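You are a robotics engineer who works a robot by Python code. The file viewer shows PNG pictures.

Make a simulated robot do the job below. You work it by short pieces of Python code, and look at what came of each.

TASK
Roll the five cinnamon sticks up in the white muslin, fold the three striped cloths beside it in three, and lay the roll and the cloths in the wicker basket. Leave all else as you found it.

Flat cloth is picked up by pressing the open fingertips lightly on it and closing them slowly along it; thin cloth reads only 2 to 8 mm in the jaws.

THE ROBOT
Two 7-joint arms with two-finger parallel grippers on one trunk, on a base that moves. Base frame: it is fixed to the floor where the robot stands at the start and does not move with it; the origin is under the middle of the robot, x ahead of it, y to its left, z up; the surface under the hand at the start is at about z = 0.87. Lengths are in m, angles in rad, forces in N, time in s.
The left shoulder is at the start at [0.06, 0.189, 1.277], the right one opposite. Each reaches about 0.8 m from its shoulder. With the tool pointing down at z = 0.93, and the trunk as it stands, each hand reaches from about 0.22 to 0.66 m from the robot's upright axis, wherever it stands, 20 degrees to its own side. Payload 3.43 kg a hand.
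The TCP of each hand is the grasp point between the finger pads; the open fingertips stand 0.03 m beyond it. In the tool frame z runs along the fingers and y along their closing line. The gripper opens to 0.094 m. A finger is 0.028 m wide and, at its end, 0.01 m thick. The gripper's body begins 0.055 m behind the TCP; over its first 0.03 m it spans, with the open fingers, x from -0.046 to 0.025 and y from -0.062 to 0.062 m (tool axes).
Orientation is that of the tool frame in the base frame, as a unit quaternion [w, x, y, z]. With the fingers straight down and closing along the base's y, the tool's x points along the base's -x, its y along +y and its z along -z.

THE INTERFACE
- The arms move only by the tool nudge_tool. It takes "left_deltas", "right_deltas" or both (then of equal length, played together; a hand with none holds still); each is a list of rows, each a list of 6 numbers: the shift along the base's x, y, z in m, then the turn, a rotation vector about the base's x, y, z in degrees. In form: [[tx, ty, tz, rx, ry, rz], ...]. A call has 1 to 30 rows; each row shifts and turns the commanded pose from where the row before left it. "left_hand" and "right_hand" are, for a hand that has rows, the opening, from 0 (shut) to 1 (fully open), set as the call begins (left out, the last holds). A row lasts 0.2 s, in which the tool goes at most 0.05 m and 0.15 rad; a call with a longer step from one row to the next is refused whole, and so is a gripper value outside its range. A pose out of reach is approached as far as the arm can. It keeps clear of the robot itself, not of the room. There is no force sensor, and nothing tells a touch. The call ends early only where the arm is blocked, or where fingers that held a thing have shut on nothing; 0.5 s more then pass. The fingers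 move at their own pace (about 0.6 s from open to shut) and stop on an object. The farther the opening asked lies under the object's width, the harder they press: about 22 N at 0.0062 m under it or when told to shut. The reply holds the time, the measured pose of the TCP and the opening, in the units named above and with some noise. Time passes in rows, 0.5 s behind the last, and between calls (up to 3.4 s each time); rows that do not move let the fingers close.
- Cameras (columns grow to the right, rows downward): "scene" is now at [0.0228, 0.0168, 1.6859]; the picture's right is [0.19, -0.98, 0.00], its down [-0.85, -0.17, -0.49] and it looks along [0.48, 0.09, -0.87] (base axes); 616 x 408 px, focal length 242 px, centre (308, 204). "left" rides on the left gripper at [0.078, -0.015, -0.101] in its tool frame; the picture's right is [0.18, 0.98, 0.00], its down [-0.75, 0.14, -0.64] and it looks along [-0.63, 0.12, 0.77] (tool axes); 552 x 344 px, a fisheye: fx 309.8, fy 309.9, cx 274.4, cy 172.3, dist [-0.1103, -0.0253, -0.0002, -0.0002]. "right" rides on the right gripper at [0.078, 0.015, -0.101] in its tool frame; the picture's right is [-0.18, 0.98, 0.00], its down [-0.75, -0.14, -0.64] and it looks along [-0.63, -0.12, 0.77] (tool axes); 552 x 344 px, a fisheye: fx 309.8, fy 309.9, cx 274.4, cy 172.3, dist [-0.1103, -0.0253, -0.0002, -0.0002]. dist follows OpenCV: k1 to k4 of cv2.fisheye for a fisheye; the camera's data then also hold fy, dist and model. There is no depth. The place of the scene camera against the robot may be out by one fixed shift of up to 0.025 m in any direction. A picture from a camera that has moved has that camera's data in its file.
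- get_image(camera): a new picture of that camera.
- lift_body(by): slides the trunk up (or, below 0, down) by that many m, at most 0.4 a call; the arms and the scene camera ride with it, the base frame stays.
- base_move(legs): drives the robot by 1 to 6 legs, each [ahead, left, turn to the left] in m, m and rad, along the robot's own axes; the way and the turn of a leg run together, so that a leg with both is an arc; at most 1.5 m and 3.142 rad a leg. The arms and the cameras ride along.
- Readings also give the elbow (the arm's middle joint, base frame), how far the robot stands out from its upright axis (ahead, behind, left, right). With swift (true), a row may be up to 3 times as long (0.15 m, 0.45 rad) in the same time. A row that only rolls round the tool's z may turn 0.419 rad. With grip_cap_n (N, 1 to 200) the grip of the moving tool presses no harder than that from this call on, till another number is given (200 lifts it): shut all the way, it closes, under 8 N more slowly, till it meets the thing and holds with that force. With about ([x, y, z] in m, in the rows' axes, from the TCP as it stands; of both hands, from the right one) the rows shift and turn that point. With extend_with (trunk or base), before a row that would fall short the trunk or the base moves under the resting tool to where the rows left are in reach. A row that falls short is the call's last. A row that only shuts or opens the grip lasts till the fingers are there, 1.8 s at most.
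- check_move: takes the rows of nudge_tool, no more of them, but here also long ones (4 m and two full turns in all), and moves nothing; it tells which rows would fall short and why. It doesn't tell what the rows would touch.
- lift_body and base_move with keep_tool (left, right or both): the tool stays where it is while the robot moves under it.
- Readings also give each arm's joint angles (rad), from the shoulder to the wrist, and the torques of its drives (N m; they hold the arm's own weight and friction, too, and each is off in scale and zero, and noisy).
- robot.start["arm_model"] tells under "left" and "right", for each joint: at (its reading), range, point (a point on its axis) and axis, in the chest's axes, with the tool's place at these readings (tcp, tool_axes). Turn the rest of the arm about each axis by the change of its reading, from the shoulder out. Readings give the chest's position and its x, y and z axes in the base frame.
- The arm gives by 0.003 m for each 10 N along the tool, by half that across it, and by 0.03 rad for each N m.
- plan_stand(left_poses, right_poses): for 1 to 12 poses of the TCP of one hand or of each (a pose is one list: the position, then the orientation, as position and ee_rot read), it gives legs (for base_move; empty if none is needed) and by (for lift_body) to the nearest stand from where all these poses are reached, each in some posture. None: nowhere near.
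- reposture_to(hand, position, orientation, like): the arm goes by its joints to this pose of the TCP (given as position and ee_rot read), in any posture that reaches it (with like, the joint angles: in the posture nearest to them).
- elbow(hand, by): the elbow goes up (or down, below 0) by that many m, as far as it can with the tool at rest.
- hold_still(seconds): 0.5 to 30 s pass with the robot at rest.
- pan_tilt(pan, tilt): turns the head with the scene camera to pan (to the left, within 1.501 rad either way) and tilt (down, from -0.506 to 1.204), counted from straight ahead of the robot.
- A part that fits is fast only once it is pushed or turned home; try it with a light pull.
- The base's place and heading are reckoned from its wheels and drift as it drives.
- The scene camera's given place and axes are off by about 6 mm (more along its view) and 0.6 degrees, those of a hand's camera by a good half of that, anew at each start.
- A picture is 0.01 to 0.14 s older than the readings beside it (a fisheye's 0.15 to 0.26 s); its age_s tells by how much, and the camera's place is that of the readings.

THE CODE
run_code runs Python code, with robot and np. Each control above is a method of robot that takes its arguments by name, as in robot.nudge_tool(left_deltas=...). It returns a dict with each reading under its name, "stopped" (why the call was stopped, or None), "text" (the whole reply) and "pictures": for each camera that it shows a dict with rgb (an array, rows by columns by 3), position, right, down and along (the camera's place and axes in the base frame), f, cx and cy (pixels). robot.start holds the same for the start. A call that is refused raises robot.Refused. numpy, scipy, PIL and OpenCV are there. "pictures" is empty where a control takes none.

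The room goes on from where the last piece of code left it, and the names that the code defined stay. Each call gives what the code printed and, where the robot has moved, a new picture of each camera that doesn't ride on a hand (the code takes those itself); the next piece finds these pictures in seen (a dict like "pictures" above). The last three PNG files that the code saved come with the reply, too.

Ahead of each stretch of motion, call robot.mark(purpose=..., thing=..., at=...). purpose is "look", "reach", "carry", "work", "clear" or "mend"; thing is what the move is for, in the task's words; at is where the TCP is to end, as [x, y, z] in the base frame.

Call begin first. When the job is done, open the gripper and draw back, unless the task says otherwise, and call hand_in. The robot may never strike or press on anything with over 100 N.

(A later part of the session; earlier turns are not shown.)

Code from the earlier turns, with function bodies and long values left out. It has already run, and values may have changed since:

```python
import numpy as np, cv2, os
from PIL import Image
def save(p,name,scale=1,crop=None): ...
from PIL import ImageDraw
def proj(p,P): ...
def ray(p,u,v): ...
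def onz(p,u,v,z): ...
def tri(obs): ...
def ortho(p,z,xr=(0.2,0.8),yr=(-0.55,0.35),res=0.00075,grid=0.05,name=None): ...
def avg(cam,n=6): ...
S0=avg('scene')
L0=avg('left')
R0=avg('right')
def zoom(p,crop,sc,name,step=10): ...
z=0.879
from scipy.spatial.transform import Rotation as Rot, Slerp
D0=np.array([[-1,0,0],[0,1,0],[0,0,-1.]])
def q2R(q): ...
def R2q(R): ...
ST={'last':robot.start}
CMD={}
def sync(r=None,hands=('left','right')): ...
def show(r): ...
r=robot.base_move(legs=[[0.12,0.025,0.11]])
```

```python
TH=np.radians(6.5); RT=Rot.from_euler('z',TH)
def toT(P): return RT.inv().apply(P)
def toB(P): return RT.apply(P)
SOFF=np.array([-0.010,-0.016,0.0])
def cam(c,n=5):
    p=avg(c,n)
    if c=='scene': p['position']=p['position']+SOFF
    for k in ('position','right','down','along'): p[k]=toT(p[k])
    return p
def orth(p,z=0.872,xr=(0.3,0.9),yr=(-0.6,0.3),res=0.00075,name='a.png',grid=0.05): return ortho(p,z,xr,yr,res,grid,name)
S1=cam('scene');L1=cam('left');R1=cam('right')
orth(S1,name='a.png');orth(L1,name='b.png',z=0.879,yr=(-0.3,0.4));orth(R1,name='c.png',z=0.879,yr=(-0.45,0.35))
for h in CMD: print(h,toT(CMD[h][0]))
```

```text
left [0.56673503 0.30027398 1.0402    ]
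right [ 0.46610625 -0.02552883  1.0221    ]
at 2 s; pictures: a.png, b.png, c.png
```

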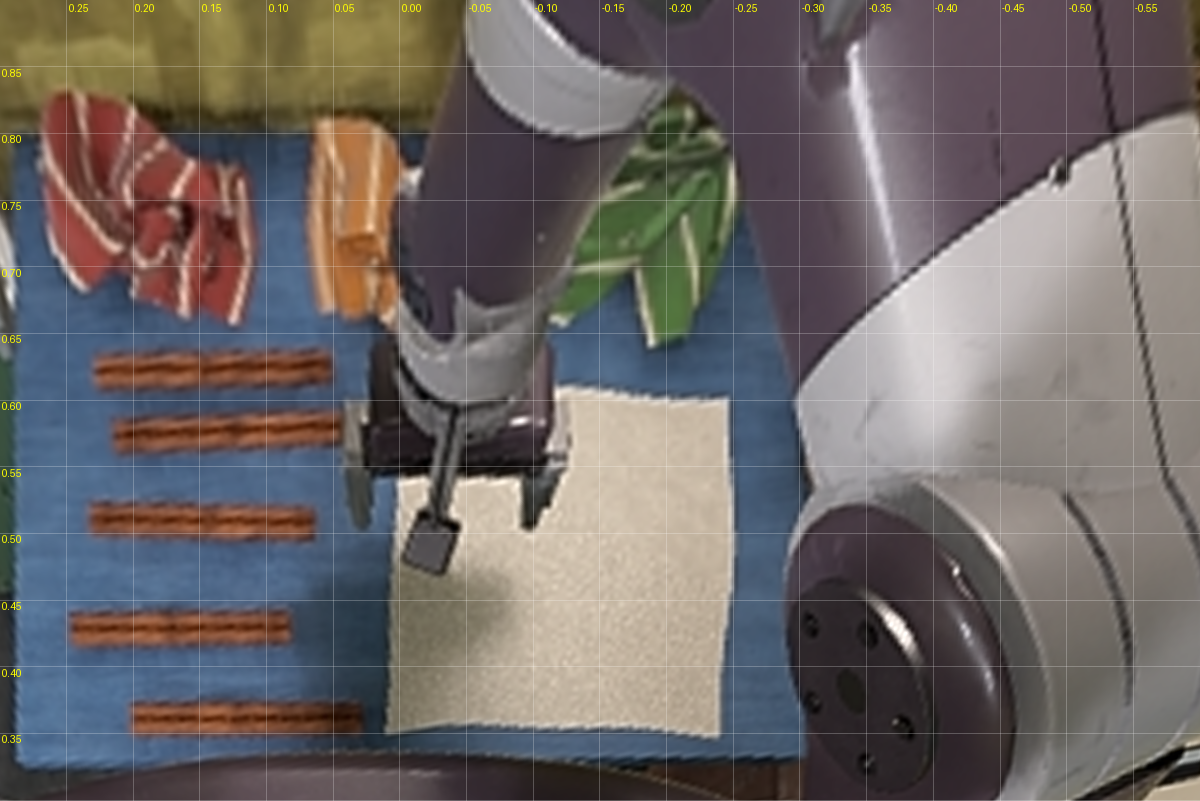

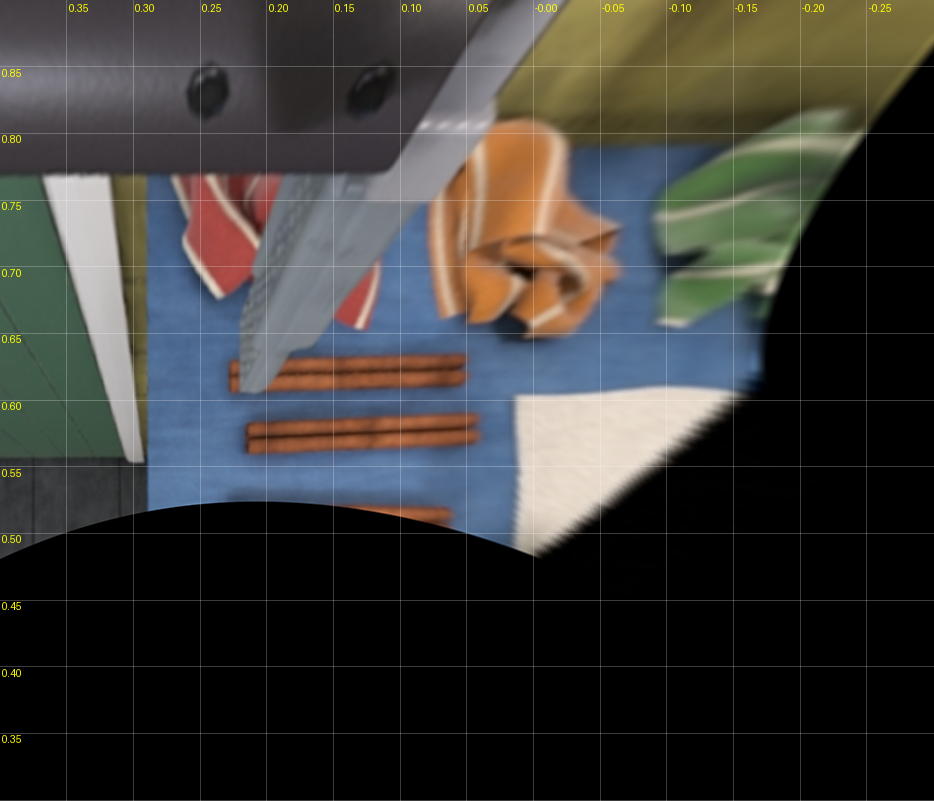

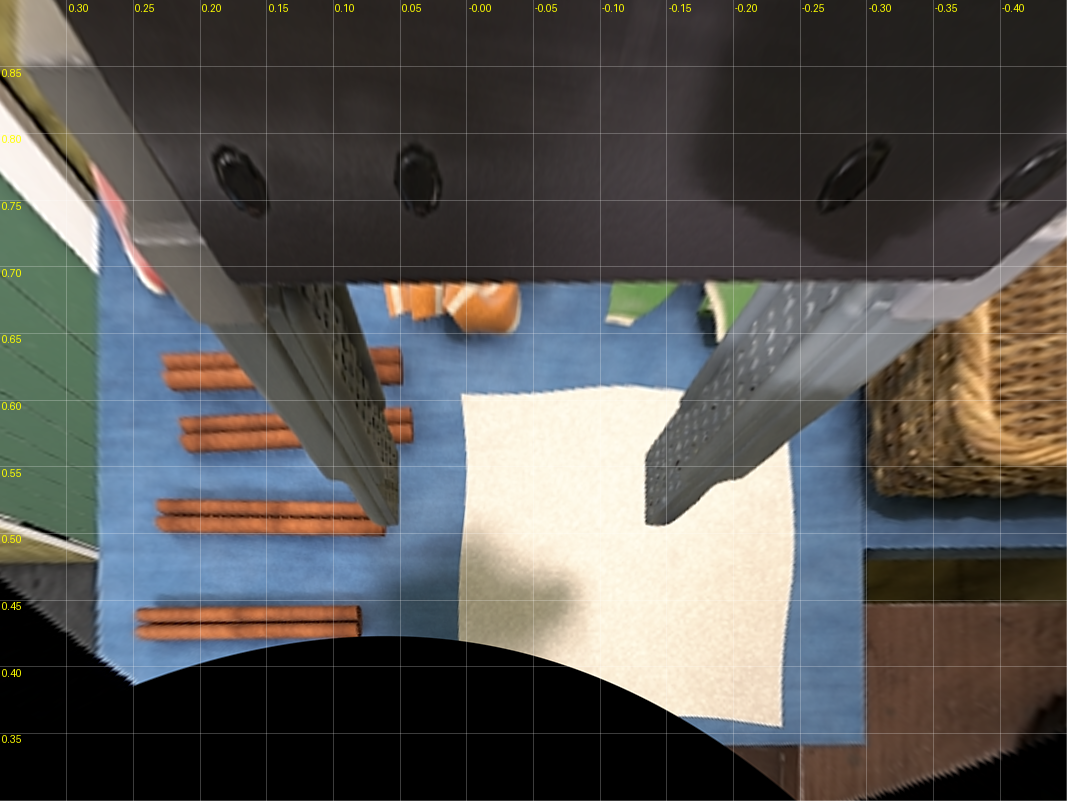

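```python
from scipy.interpolate import PchipInterpolator, CubicHermiteSpline
RD=Rot.from_matrix(D0)
def ori(yaw=0,tu=0,tv=0):
    # T frame. yaw about z; tu: fingers lean toward +u ; tv: fingers lean toward +v
    return Rot.from_euler('x',tv,degrees=True)*Rot.from_euler('y',-tu,degrees=True)*Rot.from_euler('z',yaw,degrees=True)*RD
def curT(h): return toT(CMD[h][0]), RT.inv()*CMD[h][1]
def measT(h): return toT(np.array(ST['last'][h+'_position']))
def plan(W,v=0.18,w=0.55,mint=0.2,durs=None):
    K=max(len(x) for x in W.values()); KP={}
    for h,l in W.items():
        P=[CMD[h][0]];Q=[CMD[h][1]]
        for k in range(K):
            it=l[k] if k<len(l) else None
            if it is None: P.append(P[-1]);Q.append(Q[-1]);continue
            if isinstance(it,tuple): p,R=it
            else: p,R=it,None
            P.append(toB(np.array(p,float)) if p is not None else P[-1]); Q.append(RT*R if R is not None else Q[-1])
        KP[h]=(np.array(P),Q)
    vs=v if hasattr(v,'__len__') else [v]*K
    d=np.array([max([mint]+[max(np.linalg.norm(P[k+1]-P[k])/vs[k],(Q[k+1]*Q[k].inv()).magnitude()/w) for P,Q in KP.values()]) for k in range(K)])
    if durs is not None: d=np.array(durs,float)
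    n=max(1,int(np.ceil(d.sum()/0.2-1e-6)))
    while True:
        t=np.r_[0,np.cumsum(d)]; t=t/t[-1]*n; out={}; ok=True
        for h,(P,Q) in KP.items():
            ang=np.r_[0,np.cumsum([(Q[k+1]*Q[k].inv()).magnitude()+1e-9 for k in range(K)])]
            Y=np.c_[P,ang]
            dy=PchipInterpolator(t,Y).derivative()(t)
            dy[0]=(Y[1]-Y[0])/(t[1]-t[0])*0.6; dy[-1]=(Y[-1]-Y[-2])/(t[-1]-t[-2])*0.4
            Ys=CubicHermiteSpline(t,Y,dy)(np.arange(n+1))
            Rs=Slerp(ang,Rot.concatenate(Q))(np.clip(Ys[:,3],0,ang[-1]))
            rows=np.array([np.r_[Ys[i+1,:3]-Ys[i,:3],(Rs[i+1]*Rs[i].inv()).as_rotvec(degrees=True)] for i in range(n)])
            if np.linalg.norm(rows[:,:3],axis=1).max()>0.049 or np.linalg.norm(rows[:,3:],axis=1).max()>8.45: ok=False
            out[h]=rows
        if ok: return out,{h:(P[-1],Q[-1]) for h,(P,Q) in KP.items()}
        n+=1
def chk(left=None,right=None,**kw):
    W={h:l for h,l in (('left',left),('right',right)) if l}
    K=max(len(x) for x in W.values()); a={}
    for h,l in W.items():
        p,R=CMD[h]; rows=[]
        for k in range(K):
            it=l[k] if k<len(l) else None
            if it is None: rows.append([0]*6); continue
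            pp,RR=it if isinstance(it,tuple) else (it,None)
            p2=toB(np.array(pp,float)) if pp is not None else p; R2=RT*RR if RR is not None else R
            rows.append(np.r_[p2-p,(R2*R.inv()).as_rotvec(degrees=True)].tolist()); p,R=p2,R2
        a[h+'_deltas']=rows
    print('CHECK:',robot.check_move(**a)['text'])
def go(left=None,right=None,lo=None,ro=None,v=0.18,w=0.55,cap=None,durs=None,quiet=False,**kw):
    W={h:l for h,l in (('left',left),('right',right)) if l}
    rows,end=plan(W,v,w,durs=durs); n=len(next(iter(rows.values())))
    nch=int(np.ceil(n/30)); idx=np.array_split(np.arange(n),nch)
    for ii in idx:
        a={h+'_deltas':rows[h][ii].tolist() for h in rows}
        if lo is not None and 'left' in rows: a['left_hand']=float(min(1,lo/0.094))
        if ro is not None and 'right' in rows: a['right_hand']=float(min(1,ro/0.094))
        if cap is not None: a['grip_cap_n']=cap
        r=robot.nudge_tool(**a,**kw); ST['last']=r
        if r['stopped']:
            print('STOPPED',r['text']); 
            CMD.update(end); show(r); sync(r,list(rows)); return r
    CMD.update(end)
    if not quiet: show(r)
    return r
def grip(lo=None,ro=None,n=1,cap=None,quiet=False):
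    return go(left=[None] if lo is not None else None,right=[None] if ro is not None else None,lo=lo,ro=ro,durs=[0.2*n],cap=cap,quiet=quiet)
def mark(pu,th,atT): robot.mark(purpose=pu,thing=th,at=[round(float(x),3) for x in toB(np.array(atT,float))])
ZT=0.870
YL=ori(-90); YR=ori(90)
print(YL.as_matrix().round(2))
chk(left=[([0.621,0.138,0.96],ori(-88)),[0.621,0.138,0.90],[0.48,-0.116,0.95],[0.48,-0.116,0.9],[0.362,0.115,0.9]],right=[([0.45,-0.30,1.03],YR)])
chk(left=[([0.36,-0.03,0.96],ori(-90)),[0.36,-0.03,0.90],([0.53,-0.03,0.93],ori(-90,-30))],right=[([0.36,-0.20,0.96],YR),[0.36,-0.20,0.90],([0.53,-0.20,0.93],ori(90,-30))])
chk(left=[([0.6,-0.03,0.96],ori(-90)),[0.6,-0.03,0.90],([0.42,-0.03,0.93],ori(-90,30))],right=[([0.6,-0.20,0.96],YR),[0.6,-0.20,0.90],([0.42,-0.20,0.93],ori(90,30))])
```

```text
[[-0.  1.  0.]
 [ 1.  0.  0.]
 [ 0.  0. -1.]]
CHECK: every row is in reach
CHECK: left hand would fall short: row 3 (row 3: joint 6 at its end (1 is at the shoulder); short by 0.019 m and 0.052 rad; no clear posture reaches the last pose from here; it does with the base 0.071 m ahead and -0.071 to the left; it does with the tool turned by [-0.14, -0.209, 0.087] rad about the base axes; with extend_with the robot looks for a place from which the rows are in reach)
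CHECK: left hand would fall short: row 3 (row 3: the arm would meet the robot's body; short by 0.009 m and 0.017 rad; the last pose is in reach with the trunk moved by 0.05 m; with extend_with the robot looks for a place from which the rows are in reach)
right hand would fall short: row 3 (row 3: joint 3 at its end (1 is at the shoulder); short by 0.09 m and 0.262 rad; another posture of the arm reaches the last pose; with extend_with the robot looks for a place from which the rows are in reach)
at 2 s; pictures: scene
```

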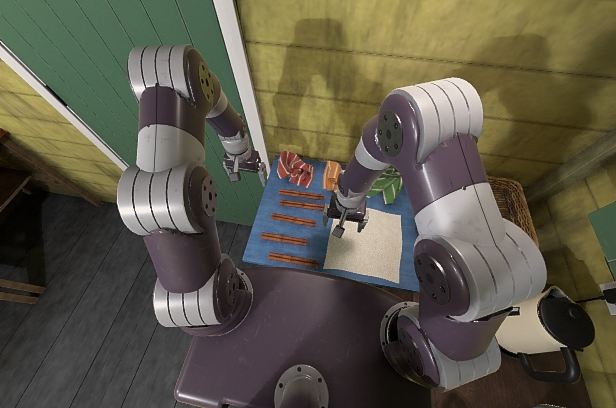

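```python
mark('reach','cinnamon stick',[0.621,0.138,0.903])
go(left=[([0.621,0.138,0.965],ori(-88))],right=[([0.46,-0.28,1.03],YR)],lo=0.040,ro=0.045,v=0.2,w=0.7)
L=cam('left');R=cam('right');S=cam('scene')
save(L,'a.png',2); orth(L,z=0.879,xr=(0.42,0.82),yr=(-0.1,0.3),res=0.0005,name='b.png'); orth(S,name='c.png')
```

```text
t 5.7 stopped None
left [0.5993 0.2054 0.9673] err mm [-2.1 -2.   2.3] deg [-0.1 -0.1 -0.1] open 0.0396 q [-0.15  0.89  0.35  1.42  0.    0.48 -1.38] tau [0.07, -13.76, -8.12, -4.84, 0.0, 0.1, 0.19]
right [ 0.486  -0.227   1.0315] err mm [-2.7 -0.9  1.5] deg [-0.  -0.   0.1] open 0.0446 q [ 0.37  0.4   0.5   2.03  0.    0.21 -1.95] tau [0.44, -8.14, -8.59, -2.2, 0.06, 0.07, 0.12]
at 6 s; pictures: scene, a.png, b.png, c.png
```

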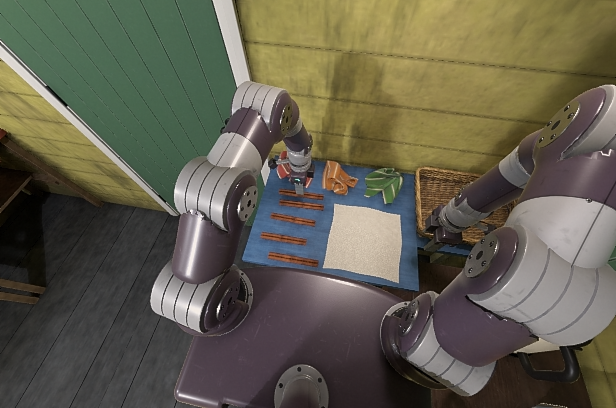

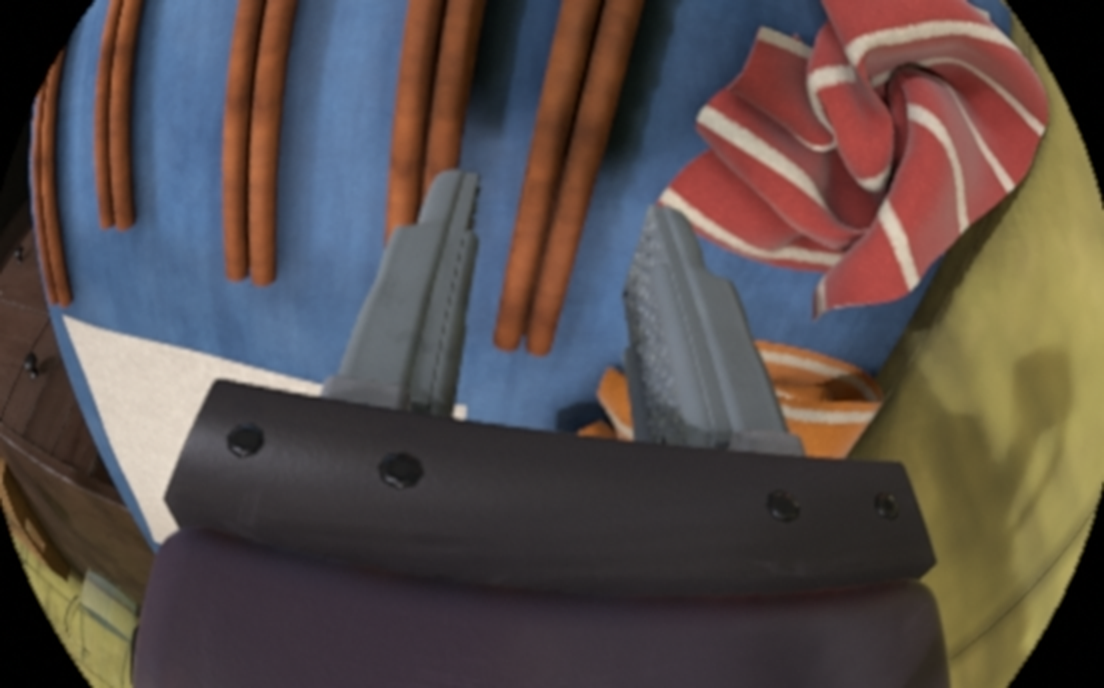

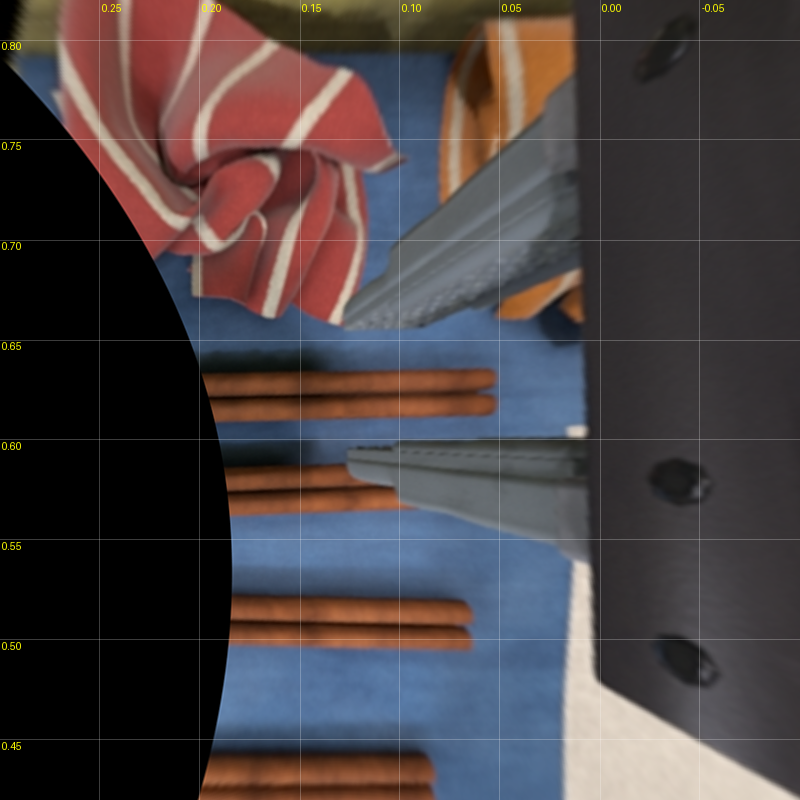

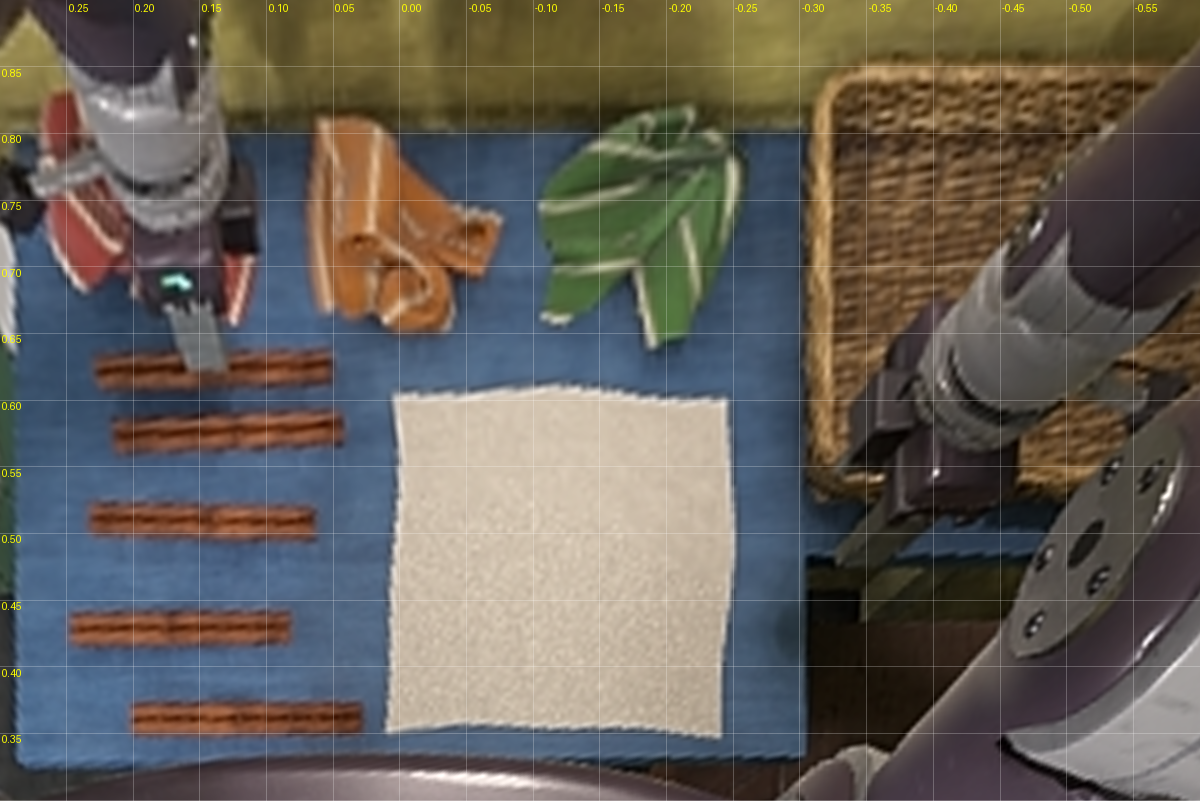

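```python
sync()
mark('reach','cinnamon stick',[0.6225,0.140,0.904])
go(left=[([0.6225,0.140,0.925],ori(-88.7)),[0.6225,0.140,0.904]],v=[0.12,0.06])
grip(lo=0,cap=12,n=2)
L=cam('left'); save(L,'a.png',2)
```

```text
t 7.0 stopped None
left [0.6023 0.2101 0.904 ] err mm [-0.4  0.5  0. ] deg [0.  0.  0.1] open 0.0396 q [-0.14  1.07  0.35  1.29  0.    0.42 -1.4 ] tau [-0.33, -14.83, -7.37, -4.0, -0.03, 0.01, 0.23]
right [ 0.4861 -0.227   1.0315] err mm [0.1 0.  0. ] deg [0.2 0.  0. ] open 0.0446 q [ 0.37  0.4   0.5   2.03  0.    0.21 -1.95] tau [0.22, -8.02, -8.43, -1.92, -0.05, -0.03, 0.18]
t 8.4 stopped None
left [0.6021 0.2099 0.9044] err mm [-0.6  0.3  0.4] deg [0.1 0.2 0.1] open 0.023 q [-0.14  1.07  0.35  1.29 -0.    0.43 -1.4 ] tau [-0.11, -14.45, -8.28, -4.86, -0.07, 0.12, 0.19]
right [ 0.4861 -0.2271  1.0314] err mm [ 0.1 -0.1 -0.1] deg [0.1 0.1 0. ] open 0.0446 q [ 0.37  0.4   0.5   2.03  0.    0.21 -1.95] tau [0.37, -8.75, -8.58, -1.86, 0.01, -0.04, 0.09]
at 8 s; pictures: scene, a.png
```

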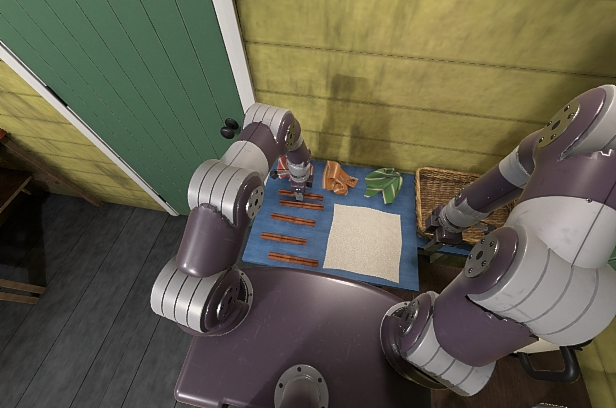

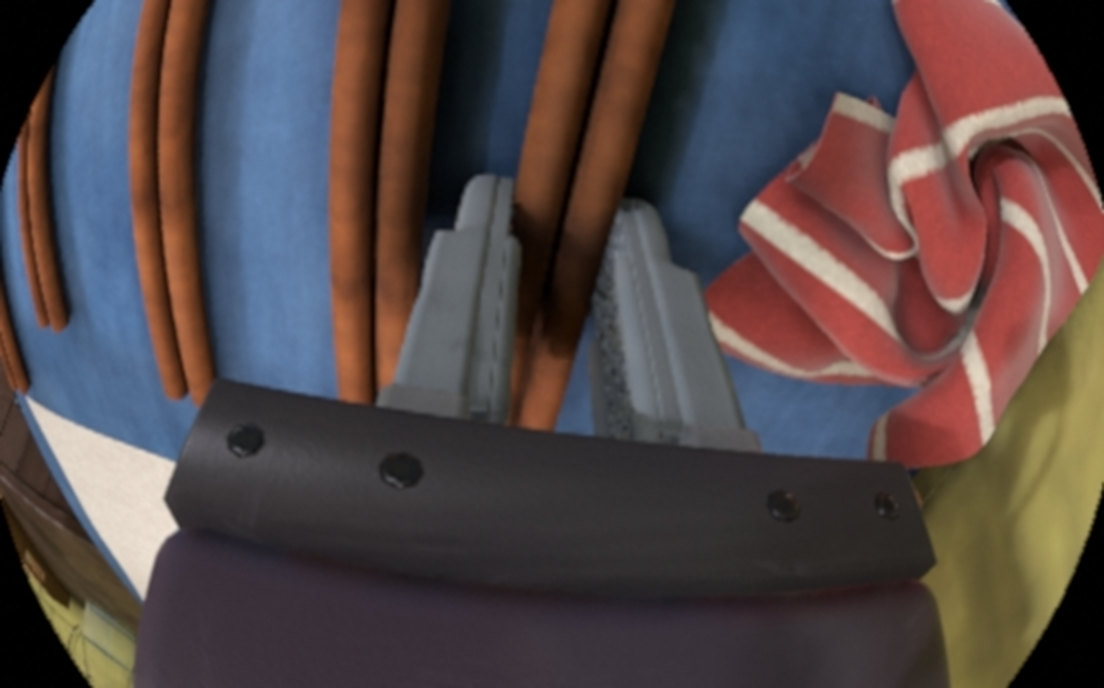

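```python
LOG=[('L0',L)]
mark('carry','cinnamon stick',[0.487,-0.116,0.9075])
go(left=[[0.615,0.13,0.945],([0.50,-0.09,0.95],YL),[0.487,-0.116,0.925],[0.487,-0.116,0.9075]],v=[0.12,0.22,0.12,0.06])
L=cam('left'); R=cam('right'); save(L,'a.png',2); save(R,'b.png',2); LOG+=[('L1',L),('R1',R)]
```

```text
t 11.5 stopped None
left [ 0.4967 -0.0604  0.9077] err mm [-0.3 -0.3  0.2] deg [-0.2 -0.  -0. ] open 0.023 q [-0.8   1.04  0.38  1.29  0.    0.42 -0.76] tau [-0.13, -14.63, -7.74, -4.4, -0.08, 0.04, 0.2]
right [ 0.4862 -0.2279  1.0313] err mm [ 0.2 -0.9 -0.2] deg [0.1 0.1 0. ] open 0.0446 q [ 0.37  0.4   0.5   2.03  0.    0.21 -1.95] tau [0.33, -8.16, -8.69, -1.59, 0.02, 0.0, 0.08]
at 11 s; pictures: scene, a.png, b.png
```

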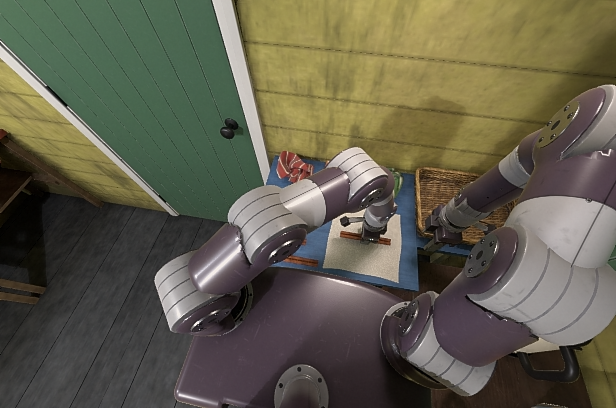

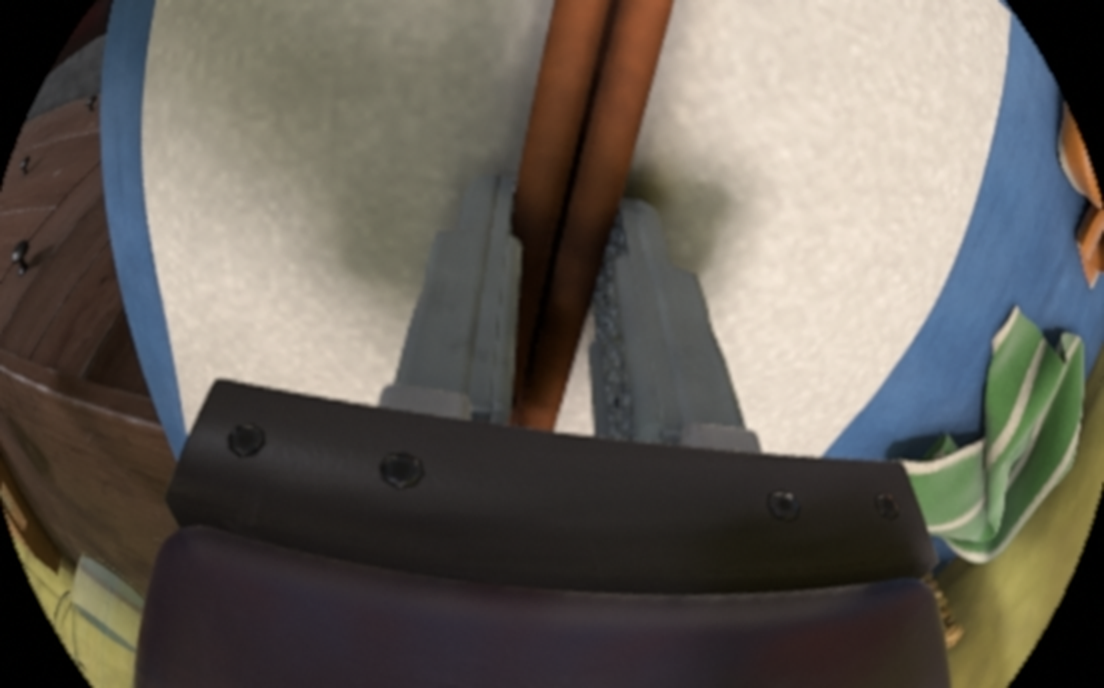

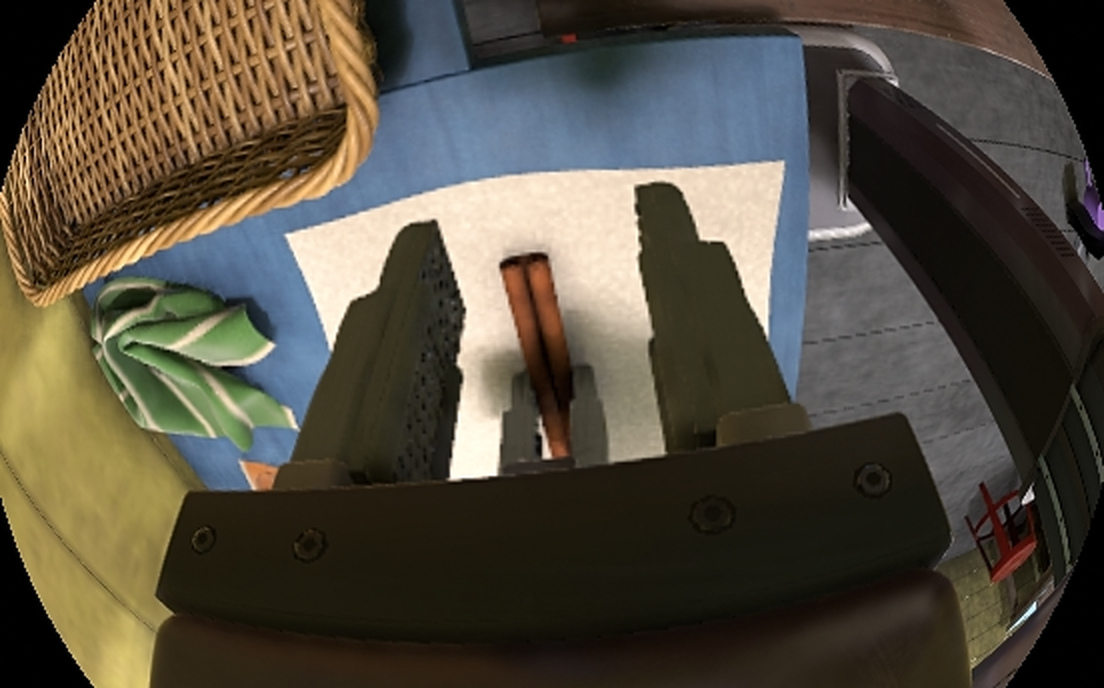

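```python
def pick(u,v,ang,z=0.904,frm=None):
    mark('reach','cinnamon stick',[u,v,z])
    p=curT('left')[0]
    go(left=[[p[0],p[1],max(p[2]+0.035,0.95)],([u+(p[0]-u)*0.08,v-0.02,0.95],ori(-90+ang)),[u,v,0.925],[u,v,z]],lo=0.040,v=[0.12,0.24,0.12,0.06],quiet=True)
    r=grip(lo=0,cap=12,n=2,quiet=True); print('held',r['left_opening'],measT('left'))
mark('clear','cinnamon stick',[0.487,-0.116,0.95])
grip(lo=0.034,n=1,quiet=True)
pick(0.5765,0.127,2.2)
L=cam('left'); R=cam('right'); save(L,'a.png',2); orth(R,z=0.882,xr=(0.33,0.63),yr=(-0.28,0.05),res=0.0005,name='b.png'); LOG+=[('L2',L),('R2',R)]
```

```text
held 0.0232 [0.57557461 0.12786504 0.904     ]
at 17 s; pictures: scene, a.png, b.png
```

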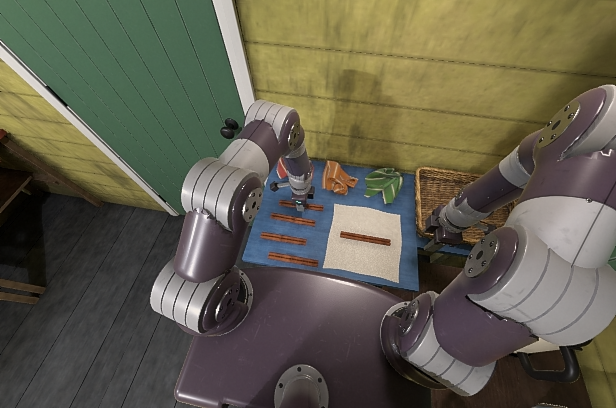

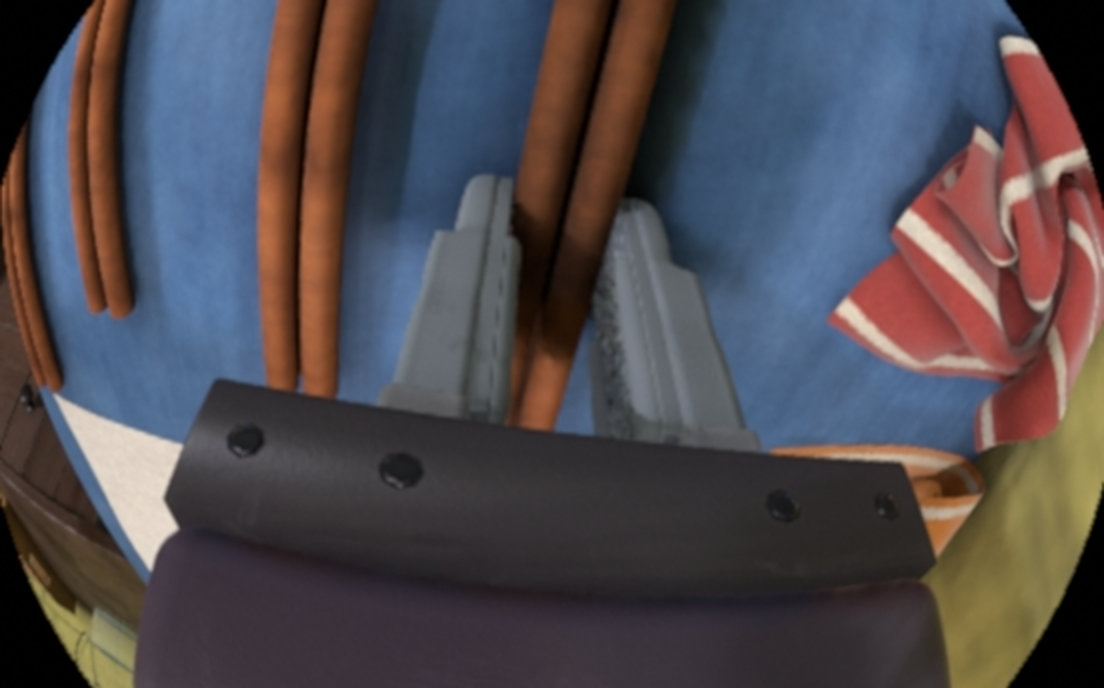

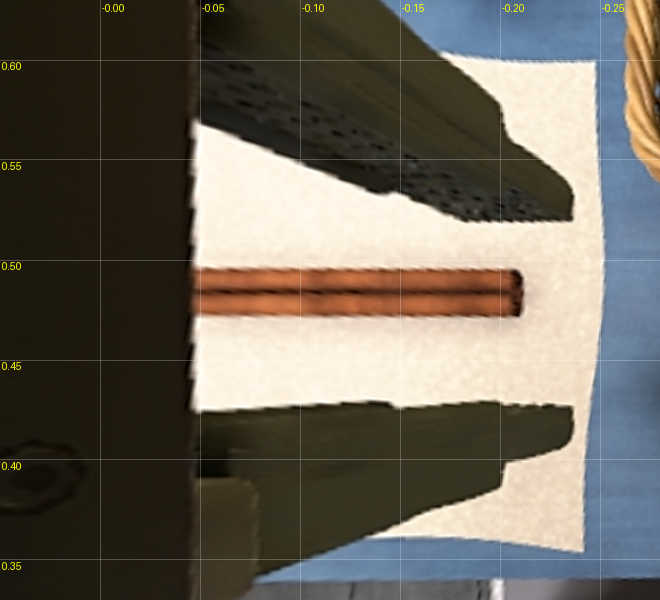

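```python
def tcp(P,R,d=0.028,y=0,x=0): return np.array(P,float)-R.apply([x,y,d])
def place(u,v,zc,tu=0,d=0.028):
    Rr=ori(-90,tu); P=tcp([u,v,zc],Rr,d); p=curT('left')[0]
    mark('carry','cinnamon stick',P)
    zt=max(0.95,P[2]+0.03)
    go(left=[[p[0],p[1]-0.008,zt-0.005],([P[0]+(p[0]-P[0])*0.08,v+0.025,zt],Rr),P+[0,0,0.015],P],v=[0.12,0.22,0.12,0.05])
place(0.4625,-0.116,0.8835,20)
R=cam('right'); zoom(R,(220,100,330,240),6,'a.png')
mark('clear','cinnamon stick',[0.45,-0.116,0.95])
grip(lo=0.031,n=1,quiet=True)
R=cam('right'); zoom(R,(220,100,330,240),6,'b.png')
```

```text
t 19.8 stopped None
left [ 0.4623 -0.0644  0.9101] err mm [-0.8 -0.4  0.3] deg [0.1 0.  0.1] open 0.023 q [-1.    0.58  1.28  0.83 -0.86  0.39  0.24] tau [0.53, -11.31, -7.34, -4.71, -0.18, 0.11, 0.2]
right [ 0.486  -0.2278  1.0314] err mm [ 0.  -0.8 -0.1] deg [0.2 0.  0. ] open 0.0446 q [ 0.36  0.4   0.5   2.03  0.    0.21 -1.95] tau [0.89, -8.11, -8.46, -2.21, 0.13, 0.09, 0.06]
at 20 s; pictures: scene, a.png, b.png
```

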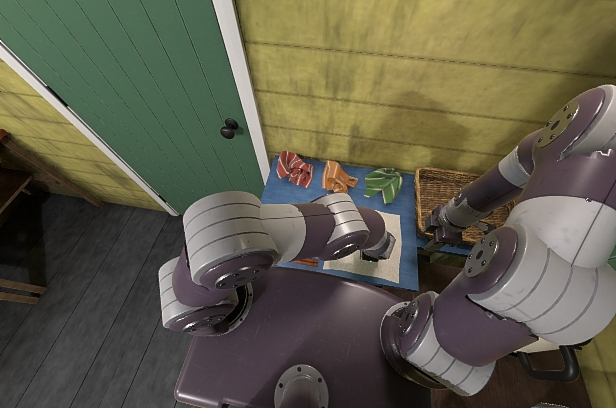

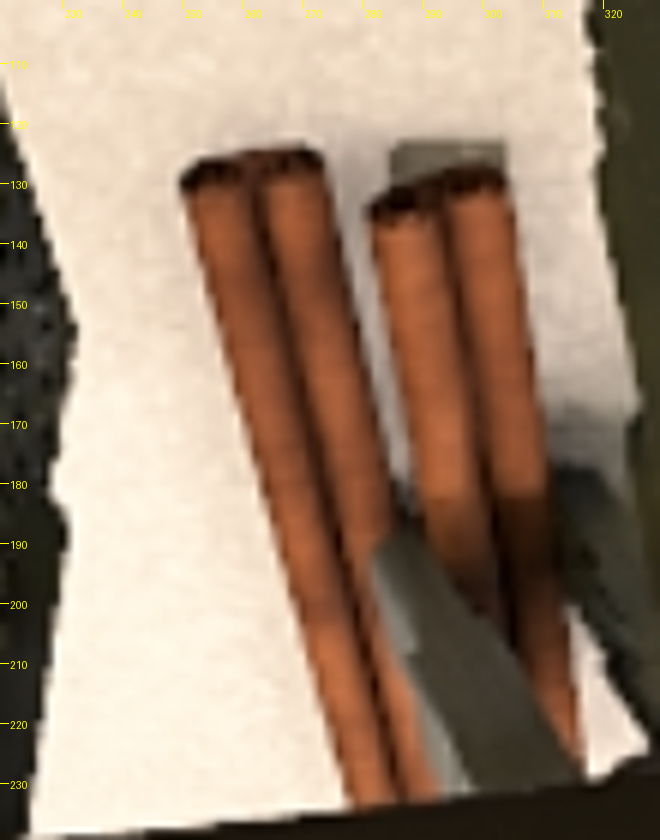

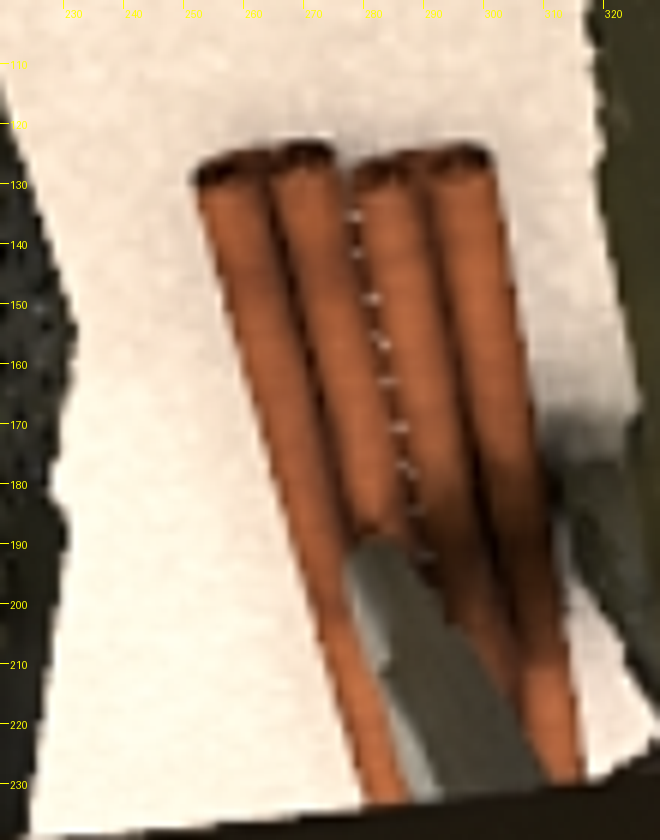

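```python
pick(0.510,0.148,-1.0)
L=cam('left'); LOG+=[('L3',L)]
S=cam('scene'); orth(S,z=0.882,xr=(0.33,0.63),yr=(-0.28,0.05),res=0.0005,name='c.png')
place(0.4835,-0.116,0.8725+0.0116+0.0058+0.0015,0)
R=cam('right'); zoom(R,(220,100,330,240),6,'a.png')
mark('clear','cinnamon stick',[0.4835,-0.116,0.955])
grip(lo=0.034,n=1,quiet=True)
R=cam('right'); zoom(R,(220,100,330,240),6,'b.png')
```

```text
held 0.023 [0.50919661 0.14861261 0.9037    ]
t 27.8 stopped None
left [ 0.4925 -0.0601  0.9193] err mm [-1.   0.4 -0.1] deg [0.  0.  0.1] open 0.023 q [-0.81  1.15  0.08  1.52  0.    0.38 -0.75] tau [-0.09, -15.34, -7.75, -4.07, -0.13, 0.01, 0.18]
right [ 0.4862 -0.2279  1.0314] err mm [ 0.2 -0.9 -0.1] deg [0.1 0.1 0. ] open 0.0446 q [ 0.37  0.4   0.5   2.03  0.    0.21 -1.95] tau [0.62, -7.96, -8.39, -1.94, 0.04, 0.03, 0.13]
at 28 s; pictures: scene, c.png, a.png, b.png
```

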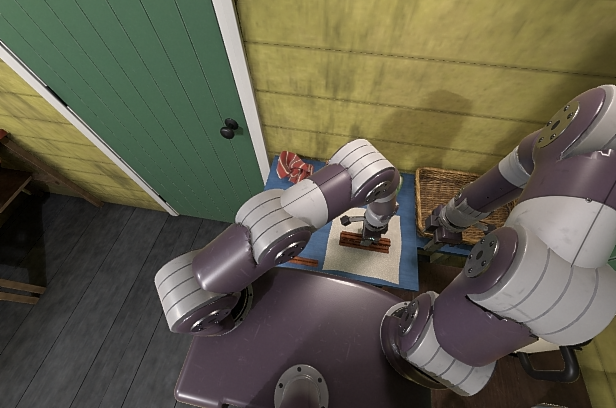

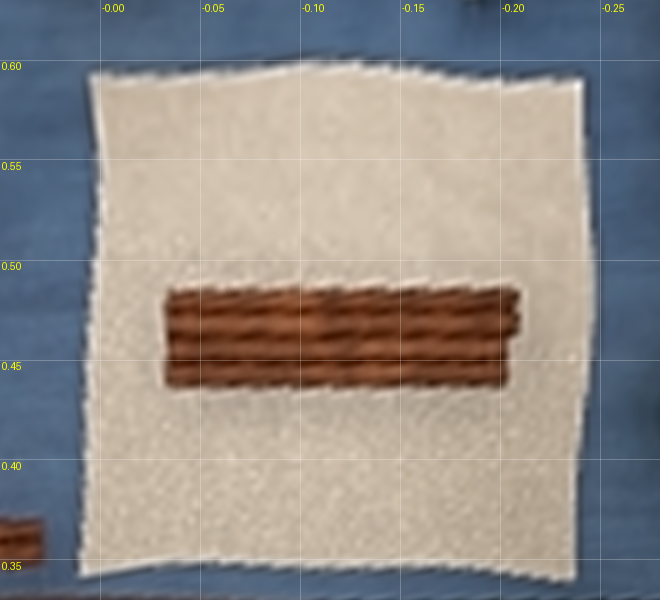

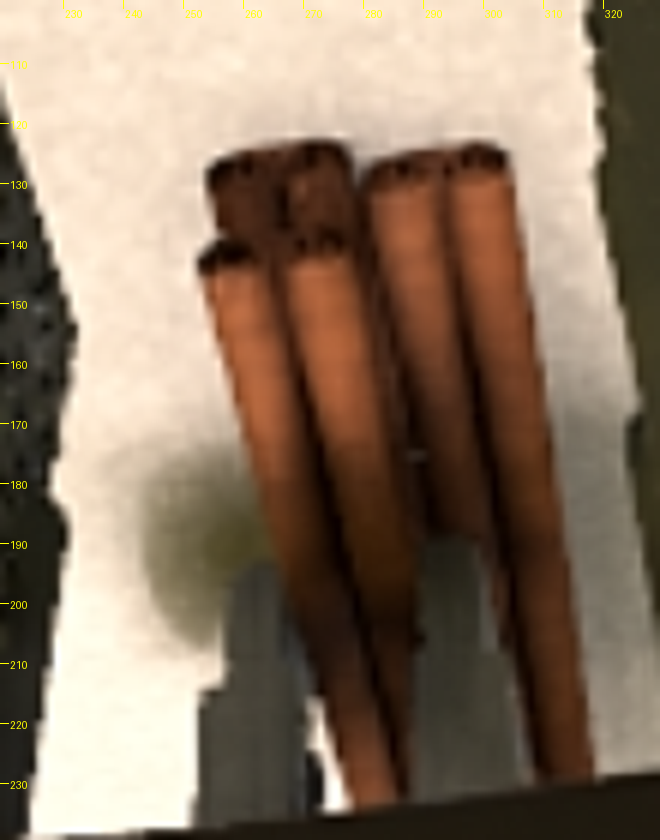

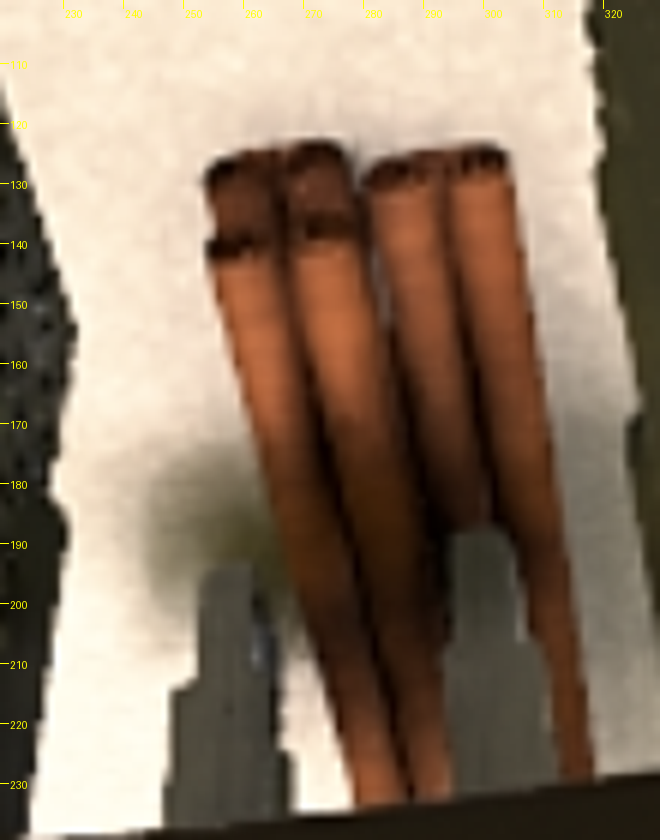

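```python
pick(0.430,0.164,0.3)
R=cam('right'); zoom(R,(220,100,330,240),6,'a.png'); orth(R,z=0.882,xr=(0.33,0.63),yr=(-0.28,0.05),res=0.0005,name='b.png')
S=cam('scene'); orth(S,z=0.876,xr=(0.33,0.63),yr=(-0.28,0.05),res=0.0005,name='c.png')
```

```text
held 0.0232 [0.42924308 0.16416357 0.9043    ]
at 33 s; pictures: scene, a.png, b.png, c.png
```

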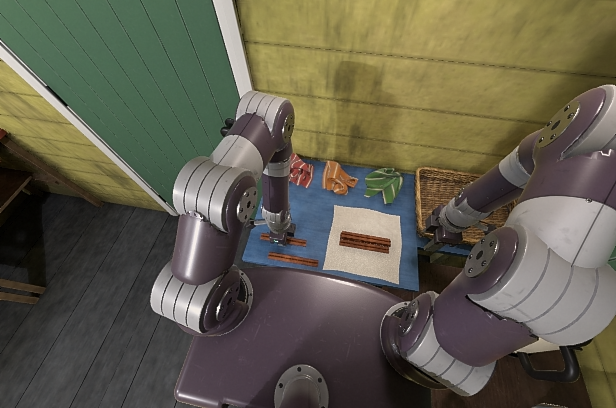

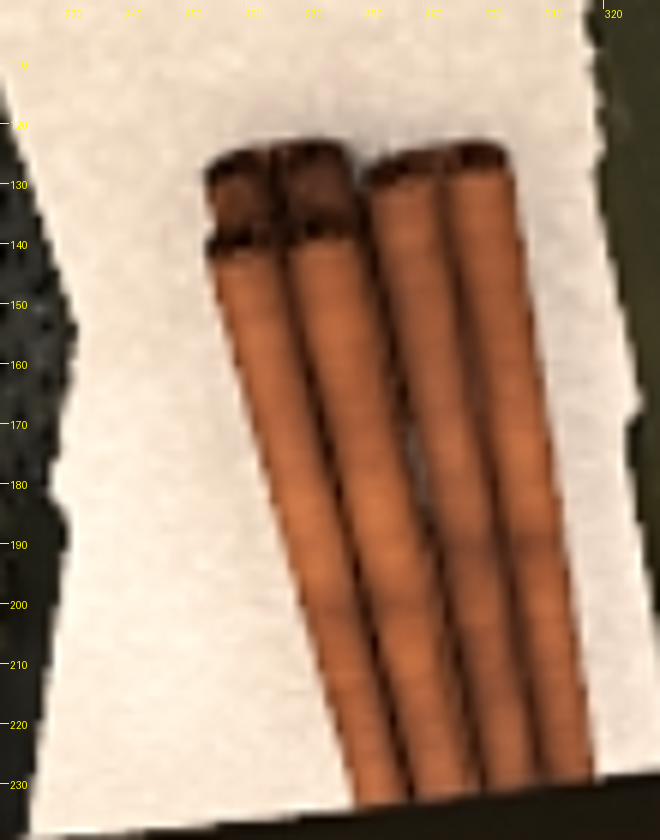

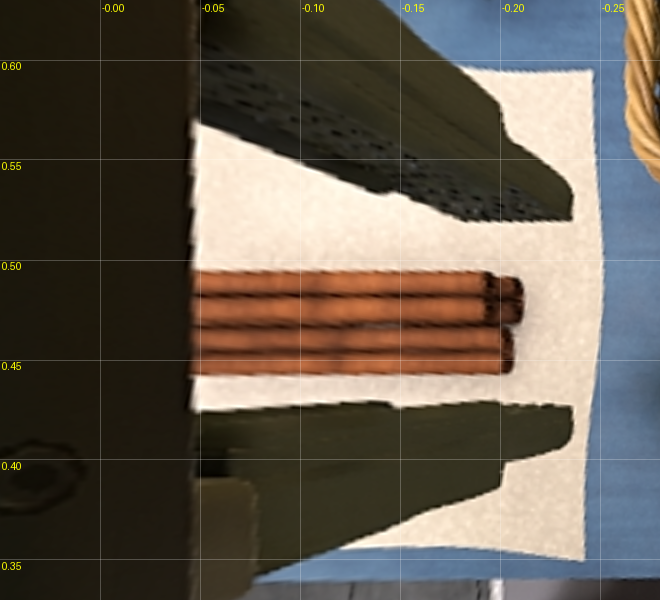

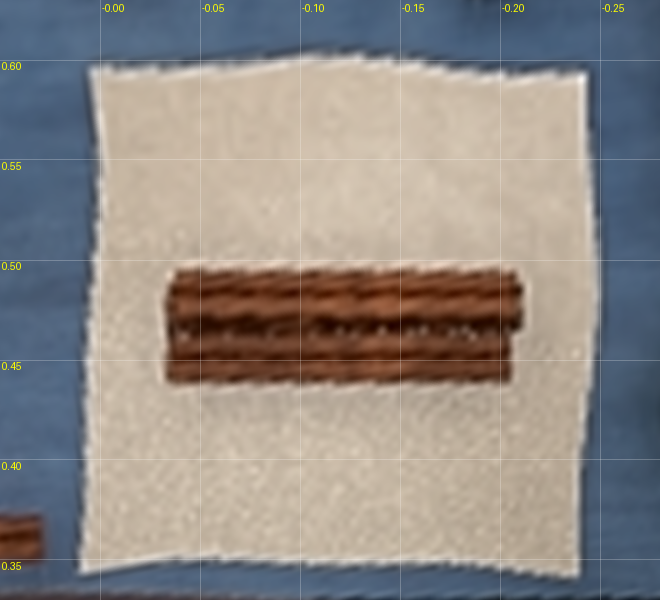

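```python
place(0.4600,-0.116,0.8955,20)
R=cam('right'); zoom(R,(220,100,330,240),6,'a.png')
mark('clear','cinnamon stick',[0.45,-0.116,0.957])
grip(lo=0.031,n=1,quiet=True)
pick(0.3615,0.115,0.3)
R=cam('right'); zoom(R,(220,100,330,240),6,'b.png'); orth(R,z=0.894,xr=(0.33,0.63),yr=(-0.28,0.05),res=0.0005,name='c.png')
```

```text
t 35.8 stopped None
left [ 0.4599 -0.0646  0.9212] err mm [-0.8 -0.3 -0.6] deg [0.2 0.  0.1] open 0.023 q [-1.01  1.15 -0.01  1.85  1.45 -0.3  -2.02] tau [-0.48, -13.94, -6.51, -3.51, -0.12, -0.39, 0.18]
right [ 0.486  -0.2278  1.0314] err mm [ 0.  -0.8 -0.1] deg [0.2 0.  0. ] open 0.0446 q [ 0.36  0.4   0.5   2.03  0.    0.21 -1.95] tau [0.46, -8.12, -8.03, -2.2, 0.08, 0.04, 0.05]
held 0.023 [0.36046211 0.11523528 0.9041    ]
at 41 s; pictures: scene, a.png, b.png, c.png
```

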